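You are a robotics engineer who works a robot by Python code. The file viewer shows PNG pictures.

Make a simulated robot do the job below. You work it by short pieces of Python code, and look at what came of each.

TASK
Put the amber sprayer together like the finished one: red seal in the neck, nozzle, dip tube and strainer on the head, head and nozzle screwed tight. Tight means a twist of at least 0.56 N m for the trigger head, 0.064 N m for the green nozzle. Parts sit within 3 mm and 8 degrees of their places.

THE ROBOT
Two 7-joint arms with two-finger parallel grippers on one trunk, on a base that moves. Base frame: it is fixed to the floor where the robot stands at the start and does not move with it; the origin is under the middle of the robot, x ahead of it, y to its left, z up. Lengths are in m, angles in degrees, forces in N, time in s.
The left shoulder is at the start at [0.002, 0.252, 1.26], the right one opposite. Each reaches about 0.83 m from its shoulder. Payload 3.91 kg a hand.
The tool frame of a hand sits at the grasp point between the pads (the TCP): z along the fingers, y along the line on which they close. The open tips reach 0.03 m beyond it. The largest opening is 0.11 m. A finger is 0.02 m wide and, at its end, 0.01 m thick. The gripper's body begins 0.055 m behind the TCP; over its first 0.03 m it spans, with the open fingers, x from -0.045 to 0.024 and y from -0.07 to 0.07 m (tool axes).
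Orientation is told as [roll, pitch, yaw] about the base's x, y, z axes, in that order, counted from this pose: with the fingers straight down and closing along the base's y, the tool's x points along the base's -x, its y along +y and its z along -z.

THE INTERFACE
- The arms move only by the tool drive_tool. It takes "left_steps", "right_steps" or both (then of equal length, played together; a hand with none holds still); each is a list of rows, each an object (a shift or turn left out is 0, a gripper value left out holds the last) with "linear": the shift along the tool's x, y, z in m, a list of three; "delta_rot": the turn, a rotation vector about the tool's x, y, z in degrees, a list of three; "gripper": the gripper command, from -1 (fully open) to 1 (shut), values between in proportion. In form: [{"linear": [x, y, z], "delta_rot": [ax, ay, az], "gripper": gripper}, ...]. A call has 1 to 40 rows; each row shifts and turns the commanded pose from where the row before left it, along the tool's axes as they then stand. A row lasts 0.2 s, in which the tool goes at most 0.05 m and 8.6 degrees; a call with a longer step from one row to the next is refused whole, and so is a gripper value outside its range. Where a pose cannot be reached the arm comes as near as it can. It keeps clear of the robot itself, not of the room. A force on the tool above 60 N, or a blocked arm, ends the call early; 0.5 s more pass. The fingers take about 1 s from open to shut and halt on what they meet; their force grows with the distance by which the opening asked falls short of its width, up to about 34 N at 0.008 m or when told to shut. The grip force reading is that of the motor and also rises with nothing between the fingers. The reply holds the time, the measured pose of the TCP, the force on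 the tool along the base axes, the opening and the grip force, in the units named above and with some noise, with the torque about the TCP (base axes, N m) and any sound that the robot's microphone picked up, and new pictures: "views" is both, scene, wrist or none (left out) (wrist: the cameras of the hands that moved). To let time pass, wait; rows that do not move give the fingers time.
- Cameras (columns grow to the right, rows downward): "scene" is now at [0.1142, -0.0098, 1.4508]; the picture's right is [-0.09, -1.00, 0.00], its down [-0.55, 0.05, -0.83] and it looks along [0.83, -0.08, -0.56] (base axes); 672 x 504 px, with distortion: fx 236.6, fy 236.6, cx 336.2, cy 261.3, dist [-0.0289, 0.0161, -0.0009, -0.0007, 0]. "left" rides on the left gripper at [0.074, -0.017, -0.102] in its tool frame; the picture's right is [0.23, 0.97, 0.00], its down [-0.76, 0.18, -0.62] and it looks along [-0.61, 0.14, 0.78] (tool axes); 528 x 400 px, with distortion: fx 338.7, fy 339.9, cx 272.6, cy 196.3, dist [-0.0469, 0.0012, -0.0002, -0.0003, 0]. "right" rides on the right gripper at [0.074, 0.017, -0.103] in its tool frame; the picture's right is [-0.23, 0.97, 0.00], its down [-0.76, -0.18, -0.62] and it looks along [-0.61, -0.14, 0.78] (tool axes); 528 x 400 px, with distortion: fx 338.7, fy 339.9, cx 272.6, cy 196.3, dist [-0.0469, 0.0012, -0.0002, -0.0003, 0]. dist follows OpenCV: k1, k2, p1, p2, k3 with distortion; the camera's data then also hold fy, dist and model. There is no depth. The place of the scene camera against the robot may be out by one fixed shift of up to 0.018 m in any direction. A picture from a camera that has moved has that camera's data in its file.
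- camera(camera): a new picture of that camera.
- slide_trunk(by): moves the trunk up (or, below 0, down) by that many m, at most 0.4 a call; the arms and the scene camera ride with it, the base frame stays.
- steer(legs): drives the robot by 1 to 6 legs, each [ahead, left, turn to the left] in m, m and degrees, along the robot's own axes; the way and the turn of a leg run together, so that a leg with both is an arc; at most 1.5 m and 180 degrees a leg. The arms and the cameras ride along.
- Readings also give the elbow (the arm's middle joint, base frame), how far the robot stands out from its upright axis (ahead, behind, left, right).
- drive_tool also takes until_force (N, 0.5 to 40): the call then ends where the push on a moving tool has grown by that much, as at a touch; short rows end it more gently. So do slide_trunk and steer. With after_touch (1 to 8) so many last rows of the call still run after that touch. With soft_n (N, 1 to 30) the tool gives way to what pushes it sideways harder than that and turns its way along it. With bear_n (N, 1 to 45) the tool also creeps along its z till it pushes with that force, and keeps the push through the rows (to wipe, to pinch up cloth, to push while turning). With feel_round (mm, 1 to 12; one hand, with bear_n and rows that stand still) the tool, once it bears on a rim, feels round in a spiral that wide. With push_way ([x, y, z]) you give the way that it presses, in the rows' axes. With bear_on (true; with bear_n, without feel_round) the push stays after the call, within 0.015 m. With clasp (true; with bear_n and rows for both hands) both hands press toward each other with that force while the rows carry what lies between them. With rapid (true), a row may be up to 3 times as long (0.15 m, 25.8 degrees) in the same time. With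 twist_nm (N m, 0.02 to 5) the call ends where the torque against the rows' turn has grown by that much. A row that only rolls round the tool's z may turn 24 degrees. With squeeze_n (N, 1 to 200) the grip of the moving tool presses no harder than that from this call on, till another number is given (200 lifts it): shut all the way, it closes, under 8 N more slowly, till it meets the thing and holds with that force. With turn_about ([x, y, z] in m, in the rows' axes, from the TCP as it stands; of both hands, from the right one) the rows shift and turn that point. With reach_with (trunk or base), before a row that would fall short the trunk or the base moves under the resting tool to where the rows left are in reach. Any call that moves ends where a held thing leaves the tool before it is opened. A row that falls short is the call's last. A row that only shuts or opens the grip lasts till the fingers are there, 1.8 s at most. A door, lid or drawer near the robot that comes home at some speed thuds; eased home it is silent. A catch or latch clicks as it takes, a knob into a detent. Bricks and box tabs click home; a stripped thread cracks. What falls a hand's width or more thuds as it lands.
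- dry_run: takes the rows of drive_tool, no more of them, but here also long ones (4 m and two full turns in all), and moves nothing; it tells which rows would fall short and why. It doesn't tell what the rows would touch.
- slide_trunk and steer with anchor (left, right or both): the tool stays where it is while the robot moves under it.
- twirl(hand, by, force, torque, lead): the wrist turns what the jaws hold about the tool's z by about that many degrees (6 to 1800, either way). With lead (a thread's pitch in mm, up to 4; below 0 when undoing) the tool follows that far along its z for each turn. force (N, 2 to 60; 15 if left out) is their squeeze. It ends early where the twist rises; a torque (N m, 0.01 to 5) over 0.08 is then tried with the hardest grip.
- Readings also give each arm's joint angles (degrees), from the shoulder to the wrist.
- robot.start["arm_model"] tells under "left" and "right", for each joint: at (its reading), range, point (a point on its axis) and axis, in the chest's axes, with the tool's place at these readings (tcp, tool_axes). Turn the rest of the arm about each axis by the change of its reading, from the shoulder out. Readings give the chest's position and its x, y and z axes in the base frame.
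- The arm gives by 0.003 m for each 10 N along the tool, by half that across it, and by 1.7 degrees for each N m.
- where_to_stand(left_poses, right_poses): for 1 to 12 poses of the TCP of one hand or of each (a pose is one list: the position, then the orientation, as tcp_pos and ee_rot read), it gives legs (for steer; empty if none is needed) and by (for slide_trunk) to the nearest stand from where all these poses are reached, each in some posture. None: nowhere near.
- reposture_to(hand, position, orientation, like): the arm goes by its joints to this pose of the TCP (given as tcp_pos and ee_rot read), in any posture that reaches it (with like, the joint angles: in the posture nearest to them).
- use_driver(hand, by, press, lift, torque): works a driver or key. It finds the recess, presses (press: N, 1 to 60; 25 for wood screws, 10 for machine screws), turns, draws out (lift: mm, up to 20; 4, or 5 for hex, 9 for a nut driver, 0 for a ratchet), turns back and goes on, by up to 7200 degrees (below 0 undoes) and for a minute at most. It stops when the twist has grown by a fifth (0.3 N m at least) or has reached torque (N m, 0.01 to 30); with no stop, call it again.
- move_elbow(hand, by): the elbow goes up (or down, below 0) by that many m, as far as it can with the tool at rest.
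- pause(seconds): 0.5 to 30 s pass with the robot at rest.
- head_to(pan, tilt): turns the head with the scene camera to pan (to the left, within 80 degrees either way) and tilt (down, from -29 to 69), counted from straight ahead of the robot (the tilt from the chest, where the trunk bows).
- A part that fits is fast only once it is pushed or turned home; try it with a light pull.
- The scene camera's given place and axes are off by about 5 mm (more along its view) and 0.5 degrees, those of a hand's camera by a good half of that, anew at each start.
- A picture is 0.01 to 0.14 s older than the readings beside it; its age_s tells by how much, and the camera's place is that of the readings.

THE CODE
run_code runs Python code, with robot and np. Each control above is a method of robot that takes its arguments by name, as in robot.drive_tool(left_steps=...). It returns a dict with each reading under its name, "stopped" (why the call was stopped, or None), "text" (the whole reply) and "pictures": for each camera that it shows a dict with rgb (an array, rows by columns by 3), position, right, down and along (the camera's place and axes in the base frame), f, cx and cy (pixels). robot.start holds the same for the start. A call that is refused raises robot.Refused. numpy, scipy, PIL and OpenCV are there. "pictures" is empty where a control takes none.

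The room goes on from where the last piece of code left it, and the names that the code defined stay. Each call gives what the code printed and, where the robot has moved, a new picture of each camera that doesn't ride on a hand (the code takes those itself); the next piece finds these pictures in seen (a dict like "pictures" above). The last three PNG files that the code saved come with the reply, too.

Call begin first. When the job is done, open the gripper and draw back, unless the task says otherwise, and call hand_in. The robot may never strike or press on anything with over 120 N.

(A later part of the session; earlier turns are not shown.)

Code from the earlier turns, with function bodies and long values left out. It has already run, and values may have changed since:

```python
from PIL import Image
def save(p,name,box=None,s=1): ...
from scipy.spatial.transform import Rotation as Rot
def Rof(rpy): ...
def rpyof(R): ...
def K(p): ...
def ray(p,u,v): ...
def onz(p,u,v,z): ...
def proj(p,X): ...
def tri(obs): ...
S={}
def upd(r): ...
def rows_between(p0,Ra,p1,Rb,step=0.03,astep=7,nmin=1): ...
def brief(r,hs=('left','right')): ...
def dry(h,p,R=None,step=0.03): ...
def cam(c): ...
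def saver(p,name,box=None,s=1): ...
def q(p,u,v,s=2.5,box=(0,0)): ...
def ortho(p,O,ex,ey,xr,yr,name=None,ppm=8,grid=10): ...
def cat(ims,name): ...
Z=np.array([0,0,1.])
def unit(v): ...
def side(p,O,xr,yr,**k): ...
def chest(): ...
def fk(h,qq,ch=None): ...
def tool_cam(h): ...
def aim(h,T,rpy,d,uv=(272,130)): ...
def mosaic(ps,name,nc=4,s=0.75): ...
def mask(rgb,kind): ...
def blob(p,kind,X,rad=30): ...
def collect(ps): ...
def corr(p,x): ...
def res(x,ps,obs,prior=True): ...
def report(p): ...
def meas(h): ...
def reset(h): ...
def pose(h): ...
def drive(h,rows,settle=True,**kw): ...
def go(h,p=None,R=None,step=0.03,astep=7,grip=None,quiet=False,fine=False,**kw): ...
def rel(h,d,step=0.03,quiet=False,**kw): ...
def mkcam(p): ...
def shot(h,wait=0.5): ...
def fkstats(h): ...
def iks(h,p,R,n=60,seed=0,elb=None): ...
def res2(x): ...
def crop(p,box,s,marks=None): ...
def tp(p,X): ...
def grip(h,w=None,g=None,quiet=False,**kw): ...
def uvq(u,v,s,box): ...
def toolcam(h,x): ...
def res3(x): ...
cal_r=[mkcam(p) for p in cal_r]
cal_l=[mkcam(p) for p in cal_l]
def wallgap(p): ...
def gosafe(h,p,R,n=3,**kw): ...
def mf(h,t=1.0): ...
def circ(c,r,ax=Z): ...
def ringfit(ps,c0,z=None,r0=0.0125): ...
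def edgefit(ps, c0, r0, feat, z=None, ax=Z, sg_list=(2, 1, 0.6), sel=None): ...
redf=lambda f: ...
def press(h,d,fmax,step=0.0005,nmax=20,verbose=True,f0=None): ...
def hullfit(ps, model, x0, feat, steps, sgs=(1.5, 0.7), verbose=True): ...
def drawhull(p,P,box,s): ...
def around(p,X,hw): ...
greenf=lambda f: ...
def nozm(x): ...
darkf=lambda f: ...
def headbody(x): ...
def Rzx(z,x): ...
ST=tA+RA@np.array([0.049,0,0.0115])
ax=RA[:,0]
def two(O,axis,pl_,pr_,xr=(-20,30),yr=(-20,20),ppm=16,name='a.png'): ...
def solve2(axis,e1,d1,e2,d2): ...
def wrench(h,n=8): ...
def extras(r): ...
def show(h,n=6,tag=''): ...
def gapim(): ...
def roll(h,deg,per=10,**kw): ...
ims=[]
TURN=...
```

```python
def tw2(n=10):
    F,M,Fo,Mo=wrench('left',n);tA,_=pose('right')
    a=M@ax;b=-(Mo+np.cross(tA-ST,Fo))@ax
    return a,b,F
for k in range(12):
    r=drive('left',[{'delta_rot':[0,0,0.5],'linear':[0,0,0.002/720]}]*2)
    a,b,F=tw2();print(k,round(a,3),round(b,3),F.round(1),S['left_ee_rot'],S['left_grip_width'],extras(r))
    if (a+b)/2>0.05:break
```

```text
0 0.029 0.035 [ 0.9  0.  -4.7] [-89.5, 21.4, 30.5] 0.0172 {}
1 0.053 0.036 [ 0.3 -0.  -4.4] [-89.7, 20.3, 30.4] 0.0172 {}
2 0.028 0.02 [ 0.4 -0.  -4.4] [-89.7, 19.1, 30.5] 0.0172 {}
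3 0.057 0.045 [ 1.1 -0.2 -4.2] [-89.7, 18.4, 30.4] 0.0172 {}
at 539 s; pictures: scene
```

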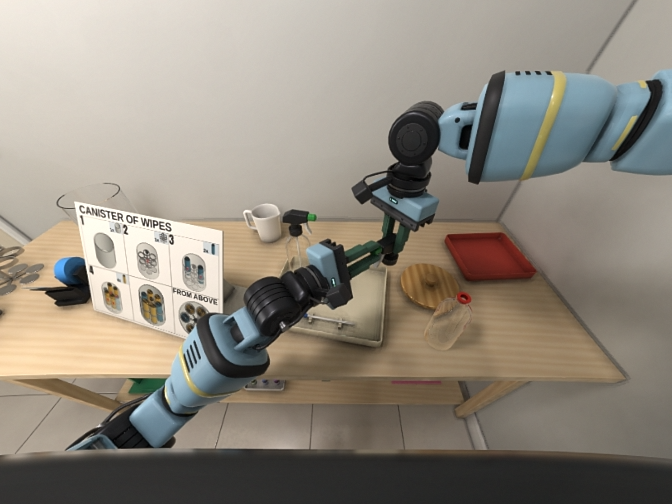

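```python
def null(h,axis=None,n=4,c=0.00025,tol=0.7,f0=np.zeros(3)):
    for i in range(n):
        F=mf(h,1.0)-f0
        if axis is not None: F=F-axis*(F@axis)
        if np.linalg.norm(F)<tol:break
        rel(h,F*c,quiet=True)
    print('nulled',F.round(1))
null('left')
for k in range(14):
    r=drive('left',[{'delta_rot':[0,0,1],'linear':[0,0,0.002/360]}]*2)
    a,b,F=tw2();print(k,round(a,3),round(b,3),F.round(1),S['left_ee_rot'],S['left_grip_width'],extras(r))
    if (a+b)/2>0.085:break
gapim().save('a.png')
```

```text
nulled [ 0.1  0.1 -2. ]
0 0.055 0.062 [ 0.1 -0.1 -0.6] [-89.8, 16.3, 30.5] 0.0172 {}
1 0.061 0.052 [-0.2 -0.2 -0.6] [-90.0, 14.4, 30.4] 0.0172 {}
2 0.057 0.074 [-0.3 -0.1 -0.4] [-89.9, 12.4, 30.4] 0.0172 {}
3 0.088 0.083 [0.1 0.  0.1] [-89.9, 10.1, 30.4] 0.0172 {}
at 567 s; pictures: scene, a.png
```

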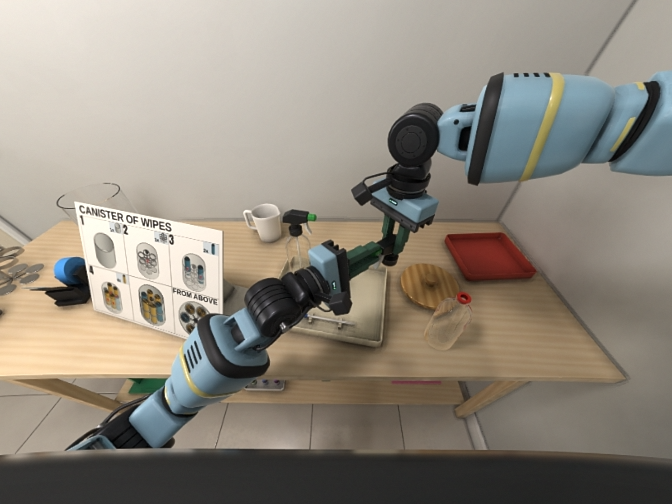

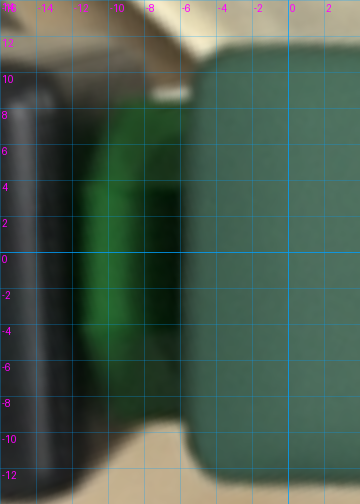

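```python
print(tw2(24))
for k in range(3):
    r=drive('left',[{'delta_rot':[0,0,1]}]*2)
    a,b,F=tw2(24);print(k,round(a,3),round(b,3),F.round(1),S['left_ee_rot'],S['left_grip_width'],extras(r))
    if (a+b)/2>0.088:break
grip('left',0.028)
print('zero',tw2(24))
rel('left',ax*0.06,step=0.01,quiet=True)
a1=shot('left');a2=shot('right')
cat([crop(a1,(190,20,350,180),5),crop(a2,(150,0,310,160),5)],'a.png')
```

```text
(np.float64(0.06452295988294177), np.float64(0.07101397964421392), array([0.0529, 0.0267, 0.0225]))
0 0.079 0.075 [ 0.  -0.3 -0.4] [-90.1, 8.4, 30.4] 0.0172 {}
1 0.087 0.087 [-0.4 -0.3 -0.3] [-90.2, 6.5, 30.3] 0.0172 {}
2 0.087 0.088 [-0.4 -0.1 -0.4] [-89.8, 4.4, 30.3] 0.0172 {}
t=619.0 stopped=None
 left p=[0.6393, 0.1181, 1.1074] rpy=[-90.0, 4.2, 30.3] F=[-0.1, 0.2, 0.2] M=[-0.02, 0.01, 0.02] w=0.0284 gf=0.1
 {'left_mean force': [-0.21, -0.04, -0.15], 'right_mean force': [-0.23, 0.19, 0.43], "left joints allow a turn about the tool's z of": [110.0, -70.0], 'stops so far': 1}
zero (np.float64(-0.002713678031986158), np.float64(0.0019078981153646704), array([-0.0796, -0.0058,  0.0892]))
at 634 s; pictures: scene, a.png
```

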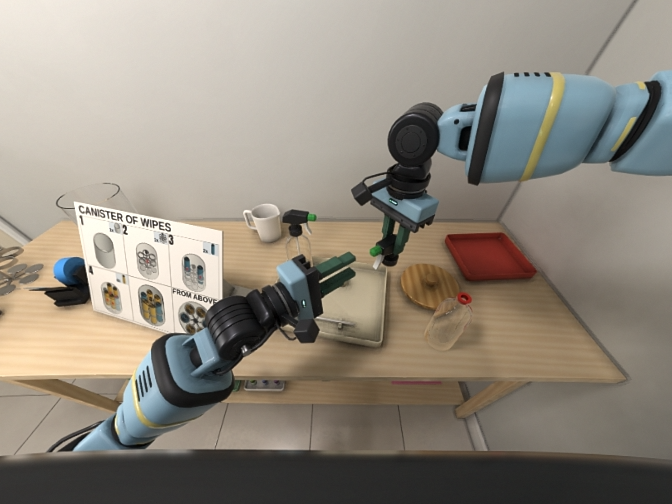

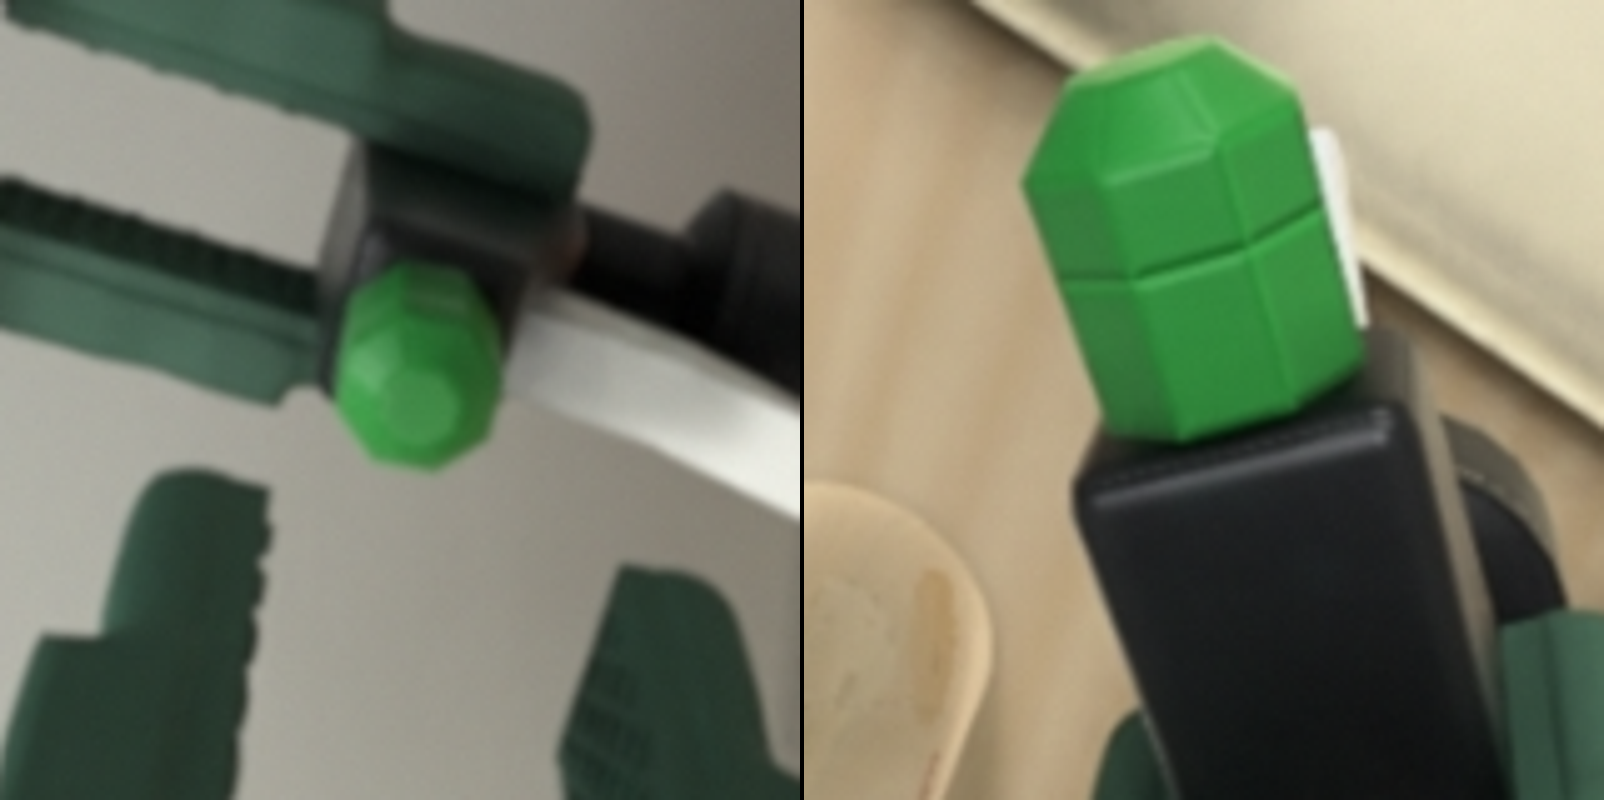

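```python
rel('left',ax*0.04,quiet=True)
go('right',[0.66,0.05,1.22],[0,0,20],fine=True);print(S['right_elbow'],S['right_joint angles'])
tA,RA=pose('right');CM=tA+RA@np.array([0,0,0.069])
RB=Rzx([0.5,-0.866,0],-Z)
p,R=aim('left',CM,RB,0.17,(272,225));print(p)
go('left',p,R,step=0.02,astep=5,grip=-0.3);print(S['left_elbow'],S['left_joint angles'])
u1=shot('left');crop(u1,(0,0,528,400),2,proj(u1,CM)).save('a.png')
```

```text
t=639.3 stopped=None
 right p=[0.6582, 0.0494, 1.2183] rpy=[0.0, 0.0, 20.0] F=[-0.1, -0.6, 0.1] M=[0.0, -0.03, -0.01] w=0.023 gf=31.8
 {"right joints allow a turn about the tool's z of": [160.0, -210.0], 'stops so far': 1}
[0.4764, -0.1946, 1.3752] [118.3, 25.5, -94.9, 90.8, 109.6, -94.3, 39.2]
[0.641  0.0638 1.1108]
t=643.6 stopped=None
 left p=[0.6417, 0.0661, 1.1095] rpy=[-108.1, -90.0, 48.2] F=[-0.6, 0.5, 0.4] M=[0.01, 0.02, 0.02] w=0.0711 gf=0.1
 {"left joints allow a turn about the tool's z of": [10.0, -70.0], 'stops so far': 1}
[0.4294, 0.4875, 0.9821] [35.1, 13.6, -50.8, 114.6, -164.2, 30.5, -163.2]
at 644 s; pictures: scene, a.png
```

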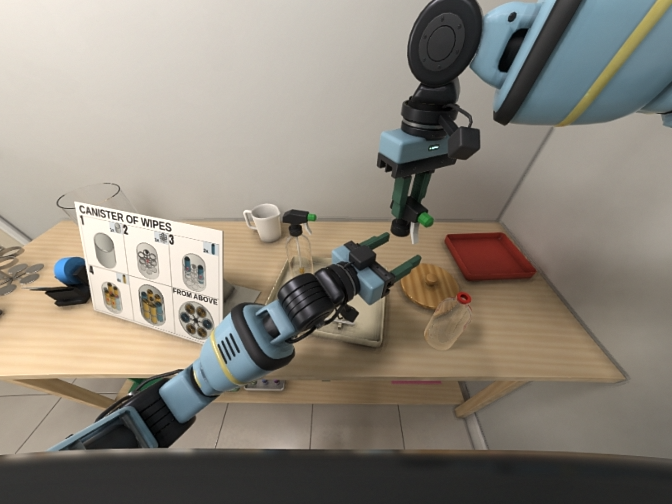

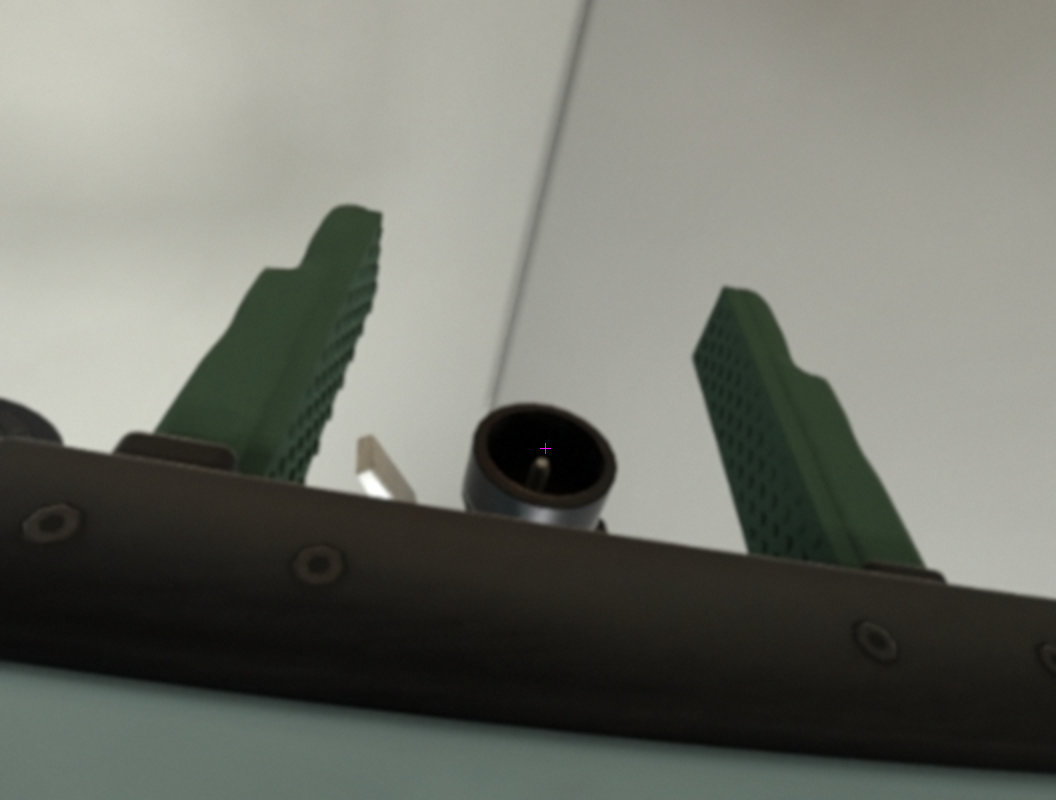

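```python
def inA(p,tA=None,RA=None):
    # the picture's camera expressed in the right tool's frame
    if tA is None: tA,RA=p['A']
    o=dict(p);o['position']=RA.T@(p['position']-tA)
    for k in('right','down','along'):o[k]=RA.T@p[k]
    return o
def shotA(h='left'):
    p=shot(h);p['A']=pose('right');return p
u1['A']=pose('right');us=[u1]
rel('left',[0,0,0.012],quiet=True)
for yw in(20,-40,75,130):
    go('right',[0.66,0.05,1.22],[0,0,yw],quiet=True,fine=True);us.append(shotA())
def bright(p,g=0.55):
    o=dict(p);o['rgb']=(255*(p['rgb']/255.)**g).astype('u1');return o
cat([crop(bright(p),around(inA(p),[0,0,0.069],45),4,proj(inA(p),[0,0,0.069])) for p in us],'a.png');print([around(inA(p),[0,0,0.069],45) for p in us])
```

```text
[(227, 179, 317, 269), (235, 161, 325, 251), (233, 161, 323, 251), (234, 161, 324, 251), (234, 162, 324, 252)]
at 658 s; pictures: scene, a.png
```

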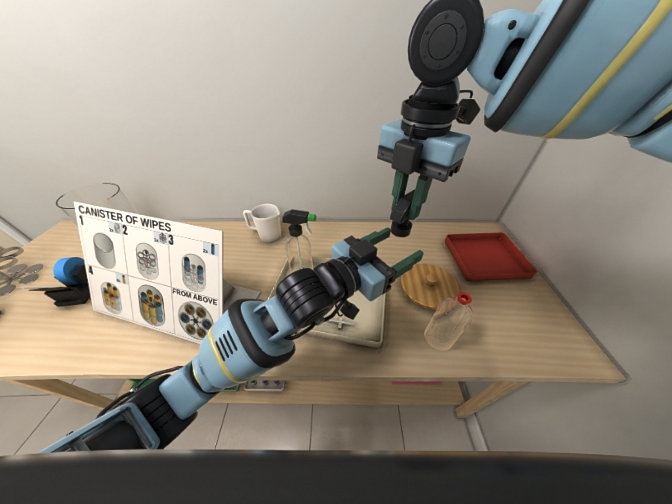

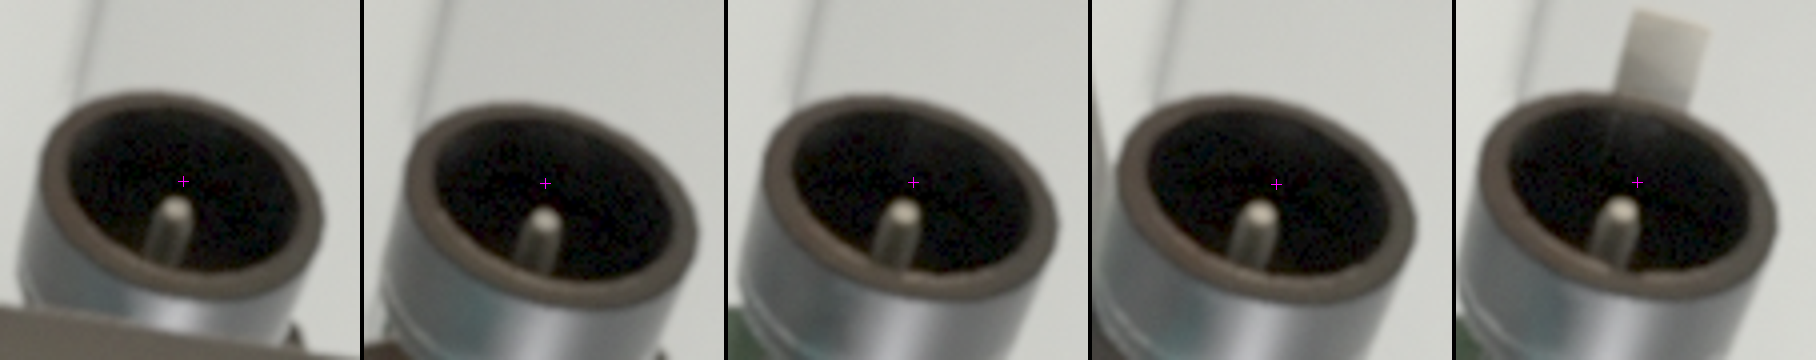

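```python
bx=[around(inA(p),[0,0,0.069],45) for p in us]
tips=[(176,208),(545-364,219),(903-728,211),(1260-1092,211),(1621-1456,208)]
print(tri([q(inA(p),u,v,4,b) for p,(u,v),b in zip(us,tips,bx)]))
cm,rc=edgefit([inA(p) for p in us],[0,0,0.069],0.015,lambda f:-np.minimum(f.mean(2),40));print(cm,rc)
for p in us: print(edgefit([inA(p)],cm,rc,lambda f:-np.minimum(f.mean(2),40),z=cm[2]))
go('left',[0.56,0.2,1.14],RB,quiet=True);print(S['left_elbow'],S['left_joint angles'])
print(robot.dry_run(left_steps=rows_between(*pose('left'),np.array([0.58,0.25,1.08]),Rof([0,0,-16]),0.03,7))['text'])
sol=iks('left',np.array([0.56,0.25,1.12]),[0,0,-16],n=25,elb=np.array([0.47,0.55,1.35]))
```

```text
(array([-0.    ,  0.0007,  0.0646]), [0.0003, 0.001, 0.0008, 0.0006, 0.0003])
[-0.      0.0005  0.0689] 0.01482626808784024
(array([-0.0001,  0.0002,  0.0689]), np.float64(0.014815250134696948))
(array([-0.0009,  0.0015,  0.0689]), np.float64(0.014628016514067387))
(array([0.0002, 0.0001, 0.0689]), np.float64(0.014777825612543104))
(array([0.0003, 0.0008, 0.0689]), np.float64(0.014811957418286397))
(array([-0.0002,  0.0007,  0.0689]), np.float64(0.01483837760208503))
[0.3708, 0.6191, 0.9996] [22.4, 36.6, -40.9, 143.6, -160.0, 34.1, -158.1]
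left hand would fall short: row 1, 2, 3, 4, 5, 6, 7 (row 1: joint 4 at its end (1 is at the shoulder); short by 0.004 m and 5.0 degrees; another posture of the arm reaches the last pose; with reach_with the robot looks for a place from which the rows are in reach)
[ 119.   29. -105.  121.  -75.   77. -102.] elbow [0.552 0.553 1.369]
[105.  30. -90. 121.  99. -90.  81.] elbow [0.566 0.559 1.307]
[ 118.   29. -104.  121.  105.  -78.   78.] elbow [0.553 0.554 1.365]
at 661 s; pictures: scene
```

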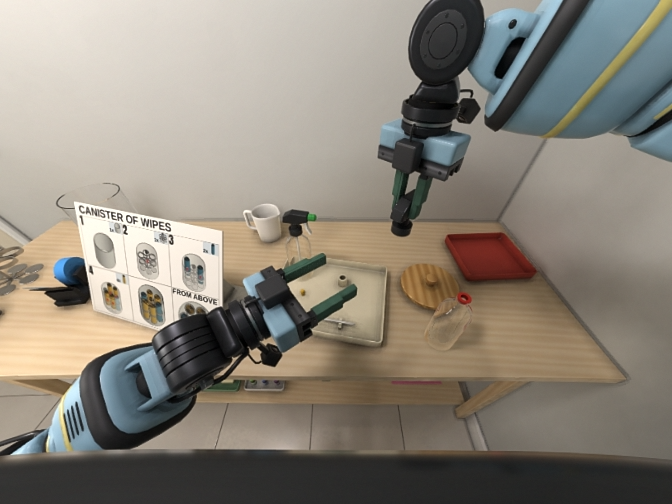

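```python
SPt=np.array([0,0.0006,0.0646])
go('right',[0.66,-0.02,1.22],[0,0,20],quiet=True)
go('left',[0.575,0.17,1.14],RB,quiet=True);qq=np.array(S['left_joint angles']);print(qq)
like=qq.copy();like[4]+=180;like[5]*=-1;like[6]+=180
try:
    r=upd(robot.reposture_to(hand='left',position=S['left_tcp_pos'],orientation=S['left_ee_rot'],like=list(map(float,like))));reset('left');brief(r,('left',));print(S['left_joint angles'],S['left_elbow'])
except robot.Refused as e: print('refused',e)
dry('left',[0.6,0.2,1.05],[0,0,-16])
```

```text
[  26.6   30.8  -43.9  139.1 -160.9   37.  -159. ]
t=671.3 stopped=None
 left p=[0.5744, 0.1714, 1.1475] rpy=[37.9, -89.5, -97.8] F=[0.3, -0.7, 0.4] M=[-0.02, 0.01, 0.01] w=0.0711 gf=0.0
 {'stops so far': 1}
[26.7, 30.3, -42.9, 140.0, 20.0, -38.4, 20.1] [0.3929, 0.5879, 0.9884]
every row is in reach
at 671 s; pictures: scene
```

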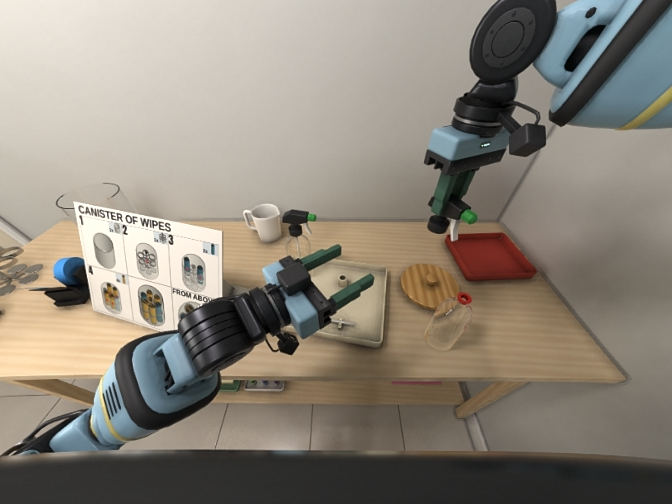

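```python
def steps(h,p,R,n=4,**kw):
    p0,Ra=pose(h);p=np.array(p,float)
    if np.shape(R)==(3,): R=Rof(R)
    rv=Rot.from_matrix(Ra.T@R).as_rotvec()
    for i in range(1,n+1):
        r=go(h,p0+(p-p0)*i/n,Ra@Rot.from_rotvec(rv*i/n).as_matrix(),quiet=True,**kw);e=S[h+'_elbow']
        if r['stopped'] or (h=='left' and e[2]<0.97 and e[0]>0.44) or wallgap(e)<0.115: print('HALT',e);return False
    print(' elbow',S[h+'_elbow'],S[h+'_joint angles']);return True
if steps('left',[0.61,0.19,1.04],[0,0,-16],6):
    go('left',[0.62,0.2,0.96],[0,0,-16],quiet=True,grip=-1);t1=shot('left');print(S['left_elbow'])
    go('left',[0.645,0.16,0.96],[0,0,74],quiet=True);t2=shot('left');print(S['left_elbow'],S['left_joint angles'])
    mosaic([t1,t2],'a.png',2,1.6)
```

```text
elbow [0.5577, 0.4748, 1.129] [70.5, 14.9, -65.6, 103.5, 68.3, -111.3, 69.0]
[0.5516, 0.4963, 1.1243]
[0.5368, 0.442, 1.0845] [62.3, 8.6, -65.0, 88.9, 54.5, -105.1, 147.9]
at 684 s; pictures: scene, a.png
```

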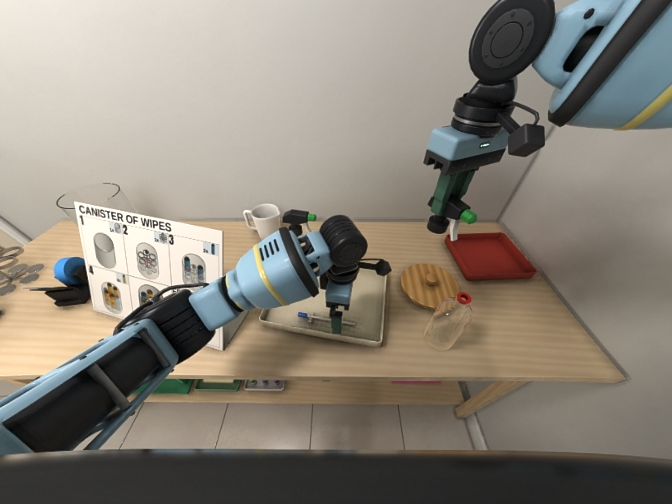

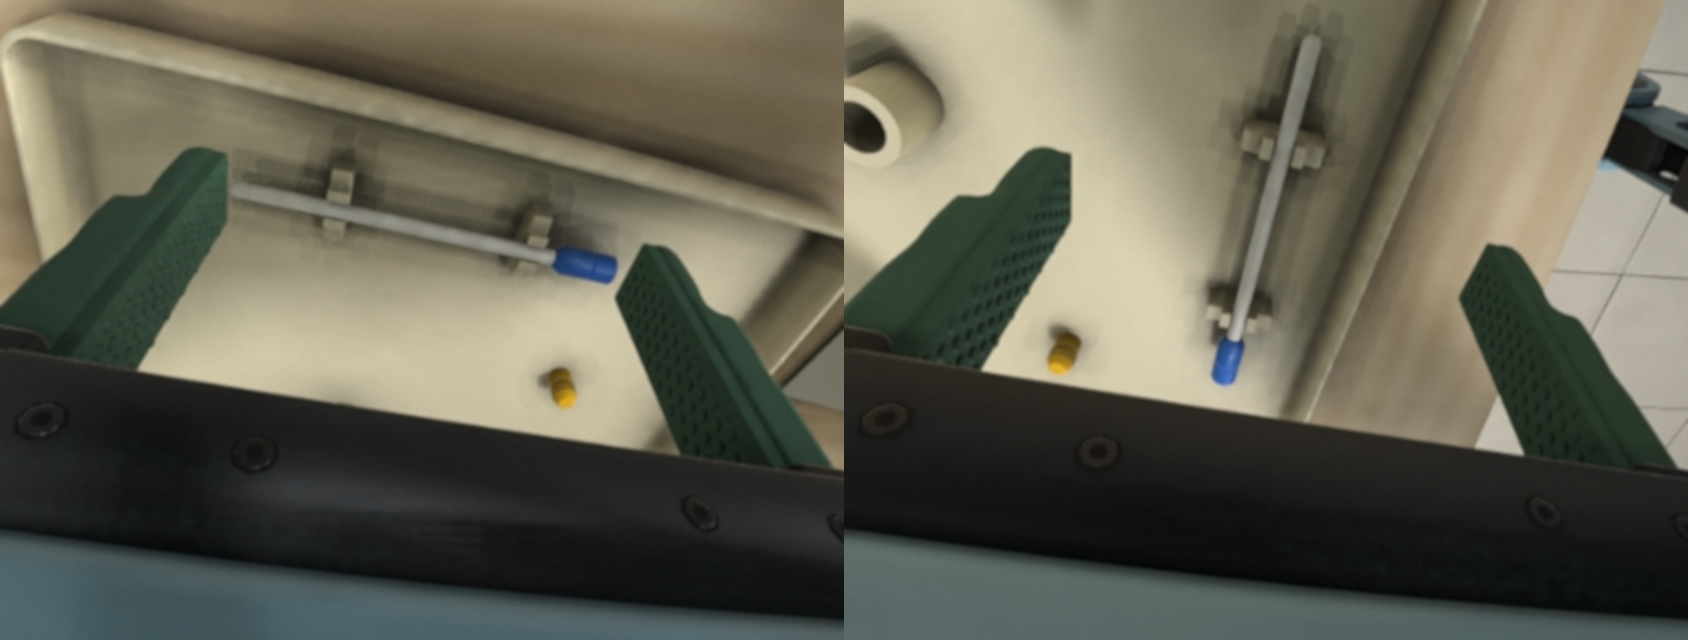

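```python
r=upd(robot.move_elbow(hand='left',by=0.17));reset('left');print(r['stopped'],S['left_elbow'],S['left_joint angles'])
bluef=lambda f:100*(f[...,2]-f[...,0])/(f.sum(2)+30)*3
def bluem(x):
    cx,cy,cz,ang,L,r=x;a=np.radians(ang);u=np.array([np.cos(a),np.sin(a),0]);c=np.array([cx,cy,cz])/1000
    return np.vstack([circ(c,r/1000,u)[::5],circ(c-u*(L-4.5)/1000,r/1000,u)[::5],circ(c-u*L/1000,0.0035,u)[::5]])
pt=[t1,t2,cal_r[0],cal_r[6],cal_r[7],cal_r[8],cal_r[5],cal_r[2],cal_l[5],cal_l[7]]
xb=hullfit(pt,bluem,[677,271,873.3,74,26,6],bluef,[1,1,1,3,1,.5])
a=np.radians(74);tu=np.array([np.cos(a),np.sin(a),0]);tv=np.cross(Z,tu);B1=xb[:3]/1000
ims=[ortho(p,B1,tu,tv,(-165,10),(-14,14),ppm=9,grid=5) for p in(t1,t2,cal_r[6],cal_r[8],cal_r[5])]
o=Image.new('RGB',(ims[0].width,sum(i.height+3 for i in ims)))
for k,i in enumerate(ims):o.paste(i,(0,k*(i.height+3)))
o.save('a.png')
```

```text
None [0.5864, 0.4429, 1.2525] [97.2, 10.1, -110.2, 89.2, 90.9, -69.7, 158.9]
[677.16 269.81 871.95  73.2   24.82   5.56] -366.08
at 686 s; pictures: scene, a.png
```

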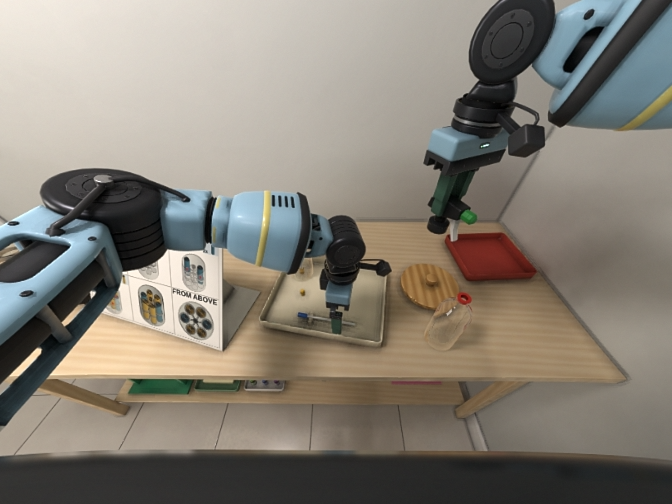

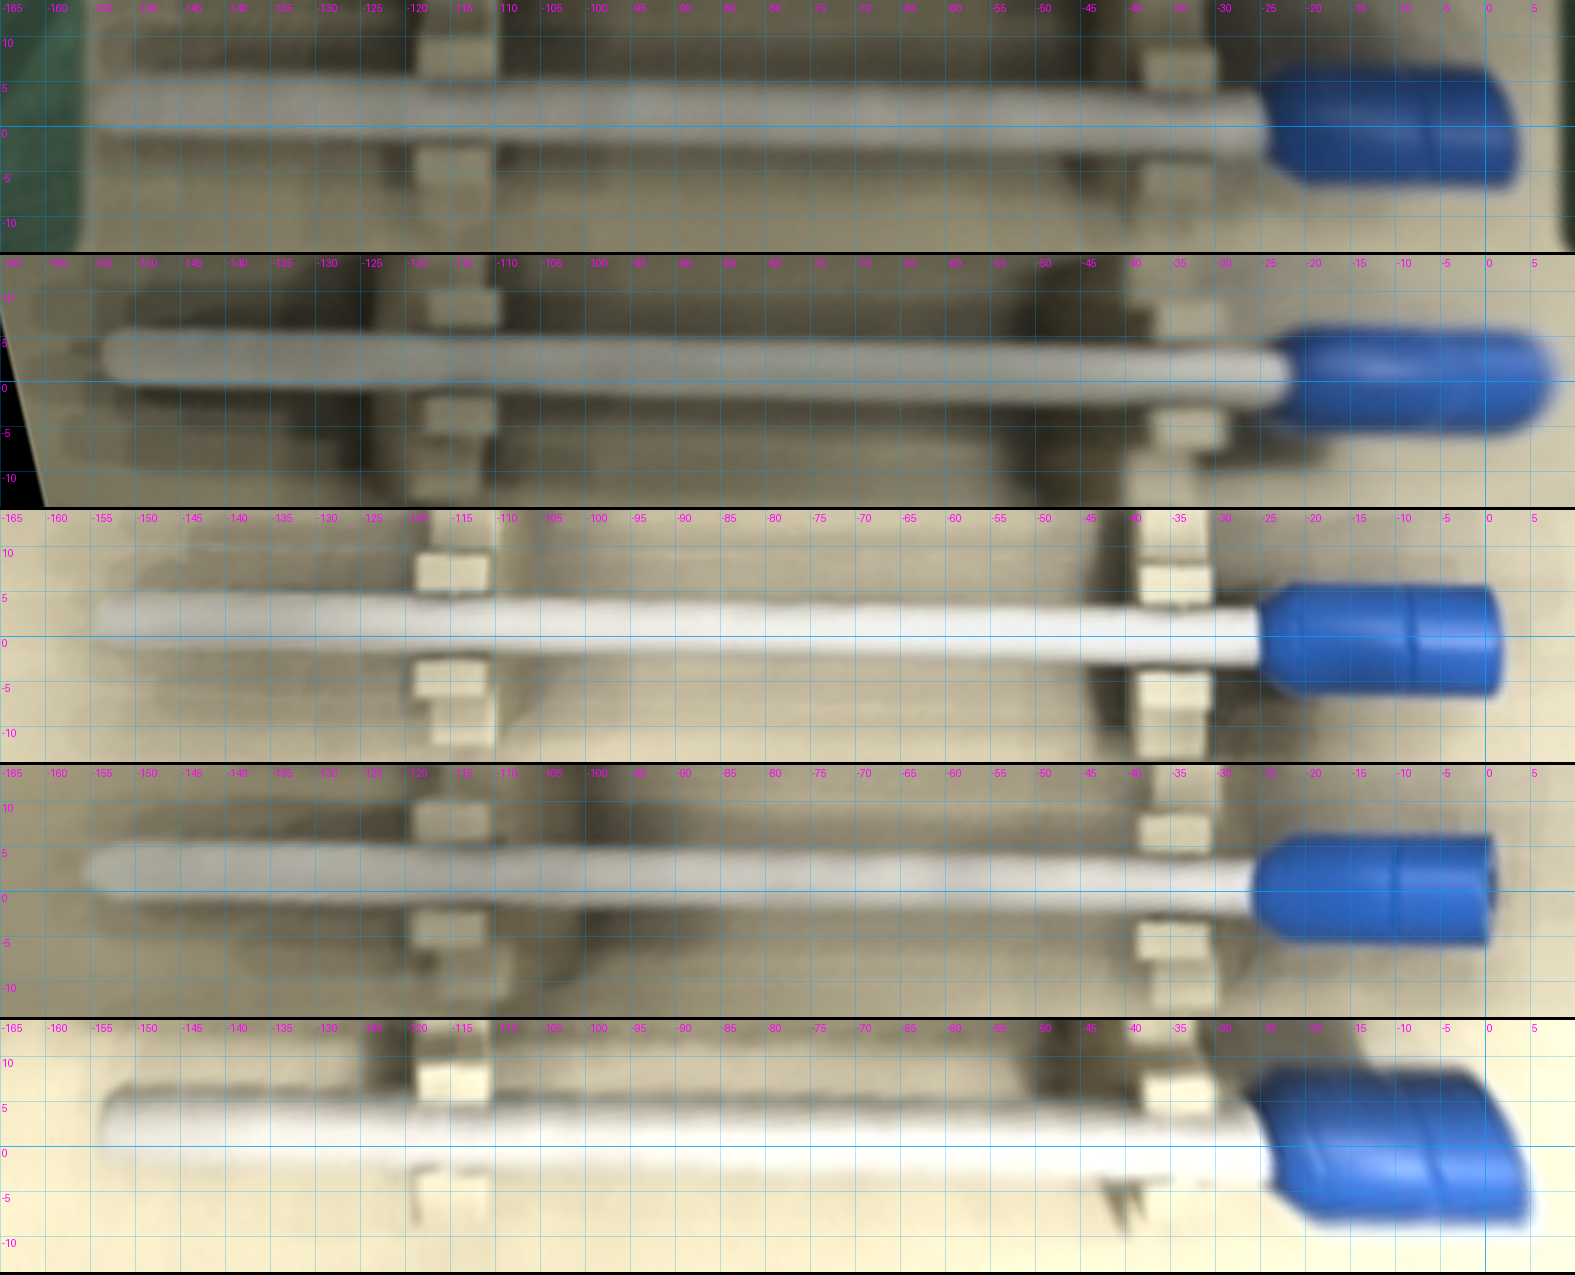

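```python
a=np.radians(73.2);tu=np.array([np.cos(a),np.sin(a),0]);tv=np.cross(Z,tu)
GP=B1-tu*0.053+tv*0.0002;Rt=Rof([0,0,73.2])
grip('left',0.02,quiet=True)
go('left',GP+Z*0.05,Rt,step=0.015,fine=True,quiet=True);print(S['left_elbow'],S['left_joint angles'])
r=go('left',GP+Z*0.021,Rt,step=0.004,until_force=4);go('left',GP+Z*0.021,Rt,fine=True,quiet=True);print(S['left_elbow'],S['left_joint angles'])
t3=shot('left');crop(t3,(180,0,380,280),3.5,proj(t3,[B1,GP,B1-tu*0.1])).save('a.png')
```

```text
[0.5827, 0.4909, 1.2386] [94.5, 17.6, -113.5, 90.6, 87.7, -66.2, 152.9]
t=695.9 stopped=None
 left p=[0.6613, 0.2186, 0.8927] rpy=[0.2, -0.2, 73.1] F=[0.7, 0.5, 0.4] M=[0.01, -0.02, 0.02] w=0.02 gf=0.0
 {"left joints allow a turn about the tool's z of": [320.0, -20.0], 'stops so far': 1}
[0.5812, 0.4867, 1.2196] [91.1, 16.8, -114.3, 88.2, 85.2, -64.2, 152.5]
at 698 s; pictures: scene, a.png
```

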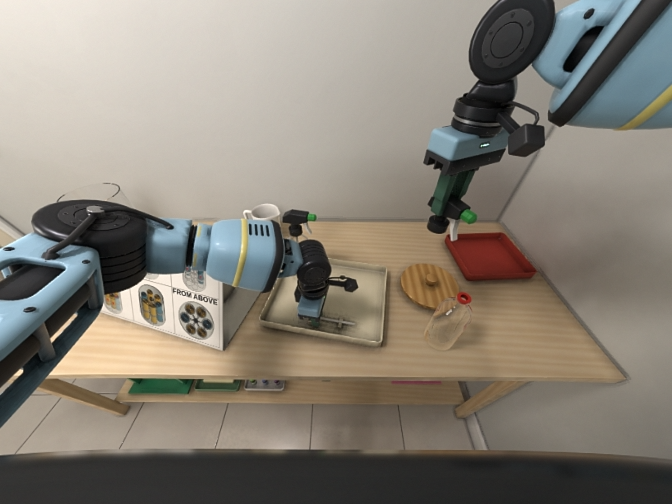

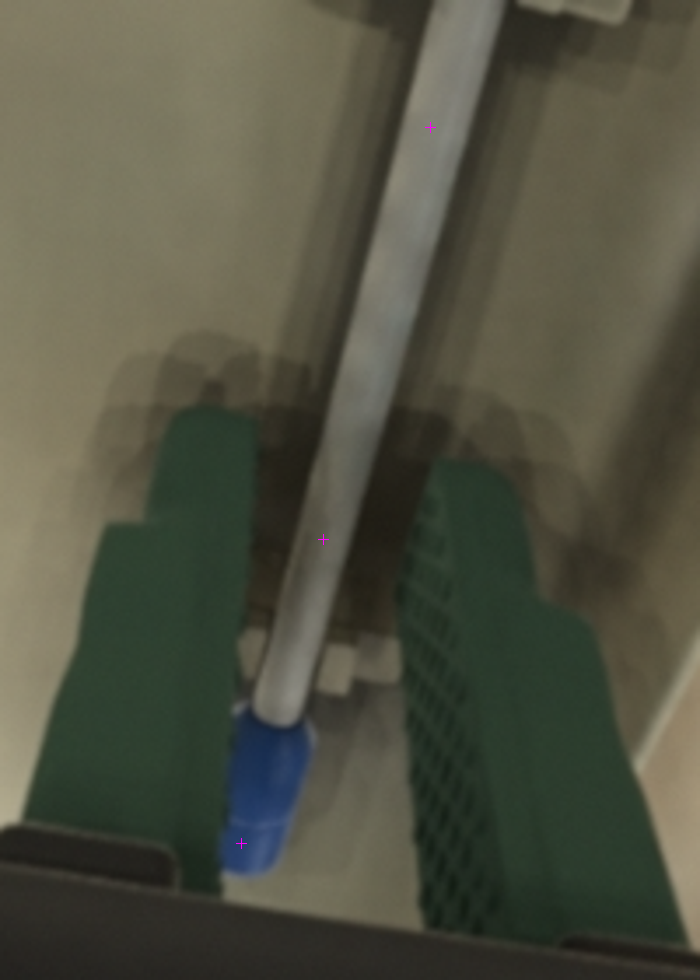

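```python
t,R=pose('left');rel('left',R[:,1]*0.0005,quiet=True)
grip('left',g=1,squeeze_n=10,quiet=True);grip('left',g=1,squeeze_n=200)
t,R=pose('left');BLt=R.T@(B1-t);TUt=R.T@tu;print(BLt,TUt)
r=rel('left',[0,0,0.025],step=0.002,until_force=8)
rel('left',[0,0,0.06],step=0.015,quiet=True)
t4=shot('left');t,R=pose('left');crop(t4,(180,0,380,280),3.5,proj(t4,[t+R@(BLt-TUt*s_) for s_ in(0,0.05,0.08,0.1)])).save('a.png')
```

```text
t=700.4 stopped=None
 left p=[0.6609, 0.2214, 0.8919] rpy=[0.1, -0.2, 73.0] F=[0.2, 0.6, -0.4] M=[0.0, 0.05, 0.03] w=0.0045 gf=28.8
 {'left_mean force': [0.47, -0.08, 0.26], 'right_mean force': [-0.53, 0.18, -0.51], "left joints allow a turn about the tool's z of": [320.0, -20.0], 'stops so far': 1}
[-0.0527 -0.001   0.0211] [-1.      0.0035  0.0035]
t=703.3 stopped=None
 left p=[0.661, 0.221, 0.9171] rpy=[0.1, -0.1, 73.0] F=[0.1, -0.3, 0.3] M=[0.02, 0.0, 0.04] w=0.0045 gf=28.8
 {"left joints allow a turn about the tool's z of": [320.0, -20.0], 'stops so far': 1}
at 705 s; pictures: scene, a.png
```

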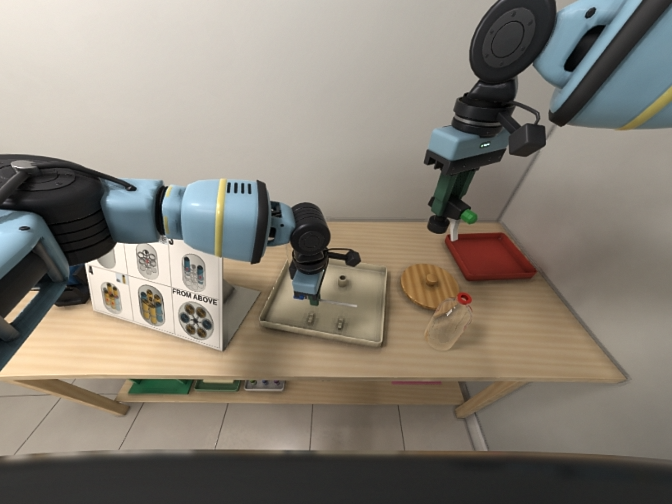

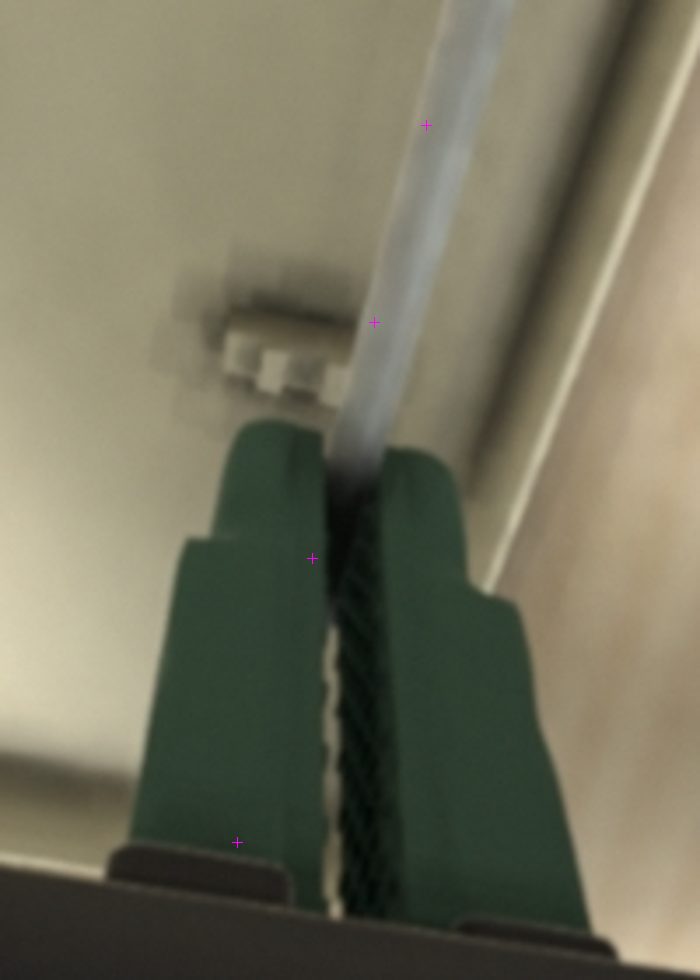

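```python
BLt=np.array([-0.0527,0,0.0211])
steps('left',[0.6,0.2,1.08],[0,0,-40],4)
RB=Rzx([0.5,-0.866,0],-Z)
AX=np.array([0.66,0.03,1.22])
steps('left',[0.62,0.12,1.065],RB,6)
vs=[]
for yw in(20,-55,110):
    go('right',AX,[0,0,yw],quiet=True,fine=True);tA,RA=pose('right')
    tgt=tA+RA@np.array([0.012,0.03,0.098])
    go('left',tgt-RB@BLt,RB,step=0.015,quiet=True,fine=True)
    p=shot('right');p['B']=pose('left');vs.append(p)
print(S['left_elbow'],S['left_joint angles'])
def bl(p,s_=0): t,R=p['B'];return t+R@(BLt+[s_,0,0])
cat([crop(p,around(p,bl(p),40),7,proj(p,[bl(p),bl(p,0.025),bl(p,0.154)])) for p in vs],'a.png');print([around(p,bl(p),40) for p in vs])
```

```text
elbow [0.5769, 0.5049, 1.3204] [107.6, 20.5, -100.9, 107.4, 97.8, -80.2, 51.3]
 elbow [0.4908, 0.5917, 1.0745] [55.7, 34.8, -82.5, 119.6, -34.2, -27.9, 86.6]
[0.5199, 0.499, 1.0682] [59.7, 18.8, -85.5, 108.1, -31.0, -32.9, 84.5]
[(272, 18, 352, 98), (270, 19, 350, 99), (273, 20, 353, 100)]
at 737 s; pictures: scene, a.png
```

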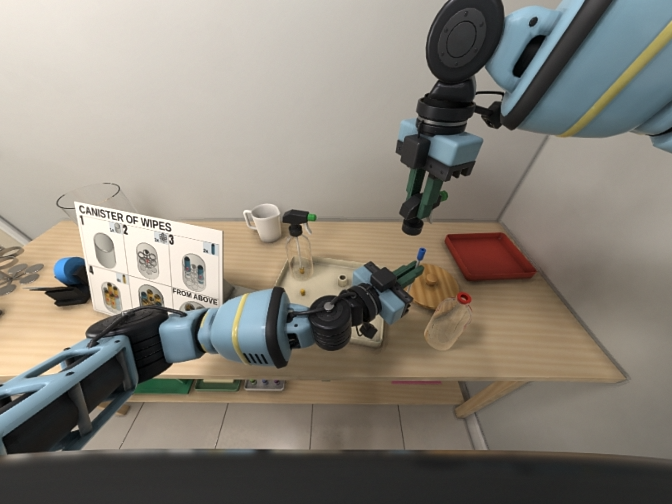

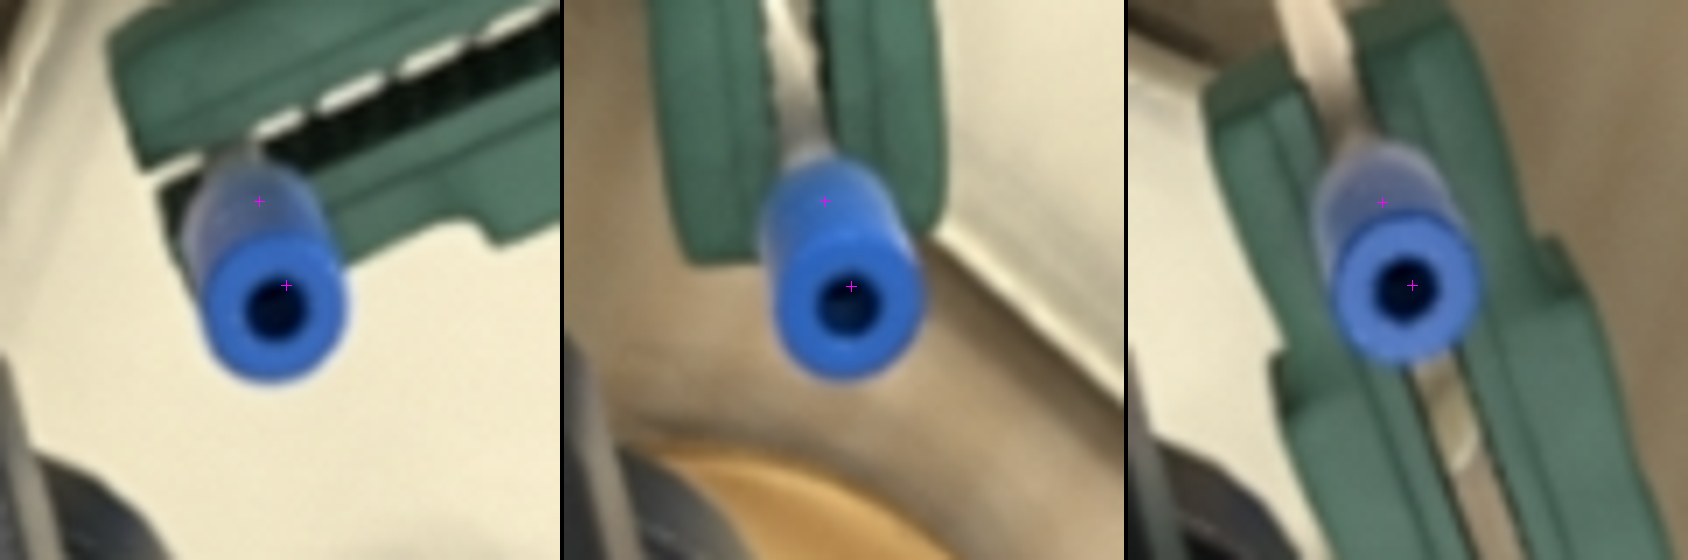

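```python
def inB(p): return inA(p,*p['B'])
bx=[around(p,bl(p),40) for p in vs]
Xb,e=tri([q(inB(p),u,v,7,b) for p,(u,v),b in zip(vs,[(276,308),(849-564,305),(1406-1128,288)],bx)]);print(Xb,e)
for p,(u,v),b in zip(vs,[(276,308),(849-564,305),(1406-1128,288)],bx):
    o,d=ray(*q(inB(p),u,v,7,b));print(o+d*(-0.0535-o[0])/d[0])
```

```text
[-0.0552  0.0002  0.0221] [0.0005, 0.0007, 0.0004]
[-0.0535  0.0011  0.0225]
[-0.0535 -0.0004  0.0223]
[-0.0535  0.0006  0.0214]
at 737 s; pictures: none, as the robot has not moved
```

```python
BLt=np.array([-0.054,0.0004,0.0220])
tA,RA=pose('right');SP=tA+RA@np.array([0,0.0004,0.0646]);up=-RA[:,2]
RB2=Rzx(RB[:,2]-up*(RB[:,2]@up),-up)
go('left',SP-up*0.02-RB2@BLt,RB2,step=0.01,quiet=True,fine=True)
go('left',SP-up*0.003-RB2@BLt,RB2,step=0.005,quiet=True,fine=True)
f0=mf('left',2);print(f0)
press('left',up,3,step=0.001,nmax=9,f0=f0)
t,R=pose('left');print('depth',(t+R@BLt-SP)@up, RA.T@(t+R@BLt-SP))
ps=shot('scene',0);save(ps,'a.png',(370,180,450,290),8)
```

```text
[ 0.09 -0.13 -0.16]
0 push -0.38 F [-0.  -0.2  0.4] p [ 648.2   48.1 1099. ] [148.4, -89.9, 151.7] 
1 push 0.04 F [-0.3  0.5 -0. ] p [ 648.1   48.2 1100.2] [149.7, -89.9, 150.5] 
2 push -0.42 F [ 0.3 -0.2  0.4] p [ 648.    48.2 1101.1] [152.0, -90.0, 148.1] 
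3 push -0.21 F [-0.2  0.6  0.2] p [ 648.    48.2 1102.1] [149.9, -90.0, 150.3] 
4 push -0.33 F [-0.3  0.   0.3] p [ 648.    48.3 1103. ] [151.3, -89.9, 149.0] 
5 push 0.17 F [ 0.  -0.1 -0.2] p [ 647.9   48.2 1104. ] [150.4, -89.9, 149.7] 
6 push -0.34 F [0.  0.  0.3] p [ 647.8   48.2 1105.2] [150.7, -89.8, 149.3] 
7 push -0.14 F [0.3 0.5 0.1] p [ 647.9   48.1 1106.3] [154.2, -89.9, 146.0] 
8 push -0.14 F [0.1 0.3 0.1] p [ 647.9   48.1 1107.2] [151.5, -89.9, 148.5] 
depth 0.006192216219329914 [ 0.0001  0.0006 -0.0062]
at 753 s; pictures: scene, a.png
```

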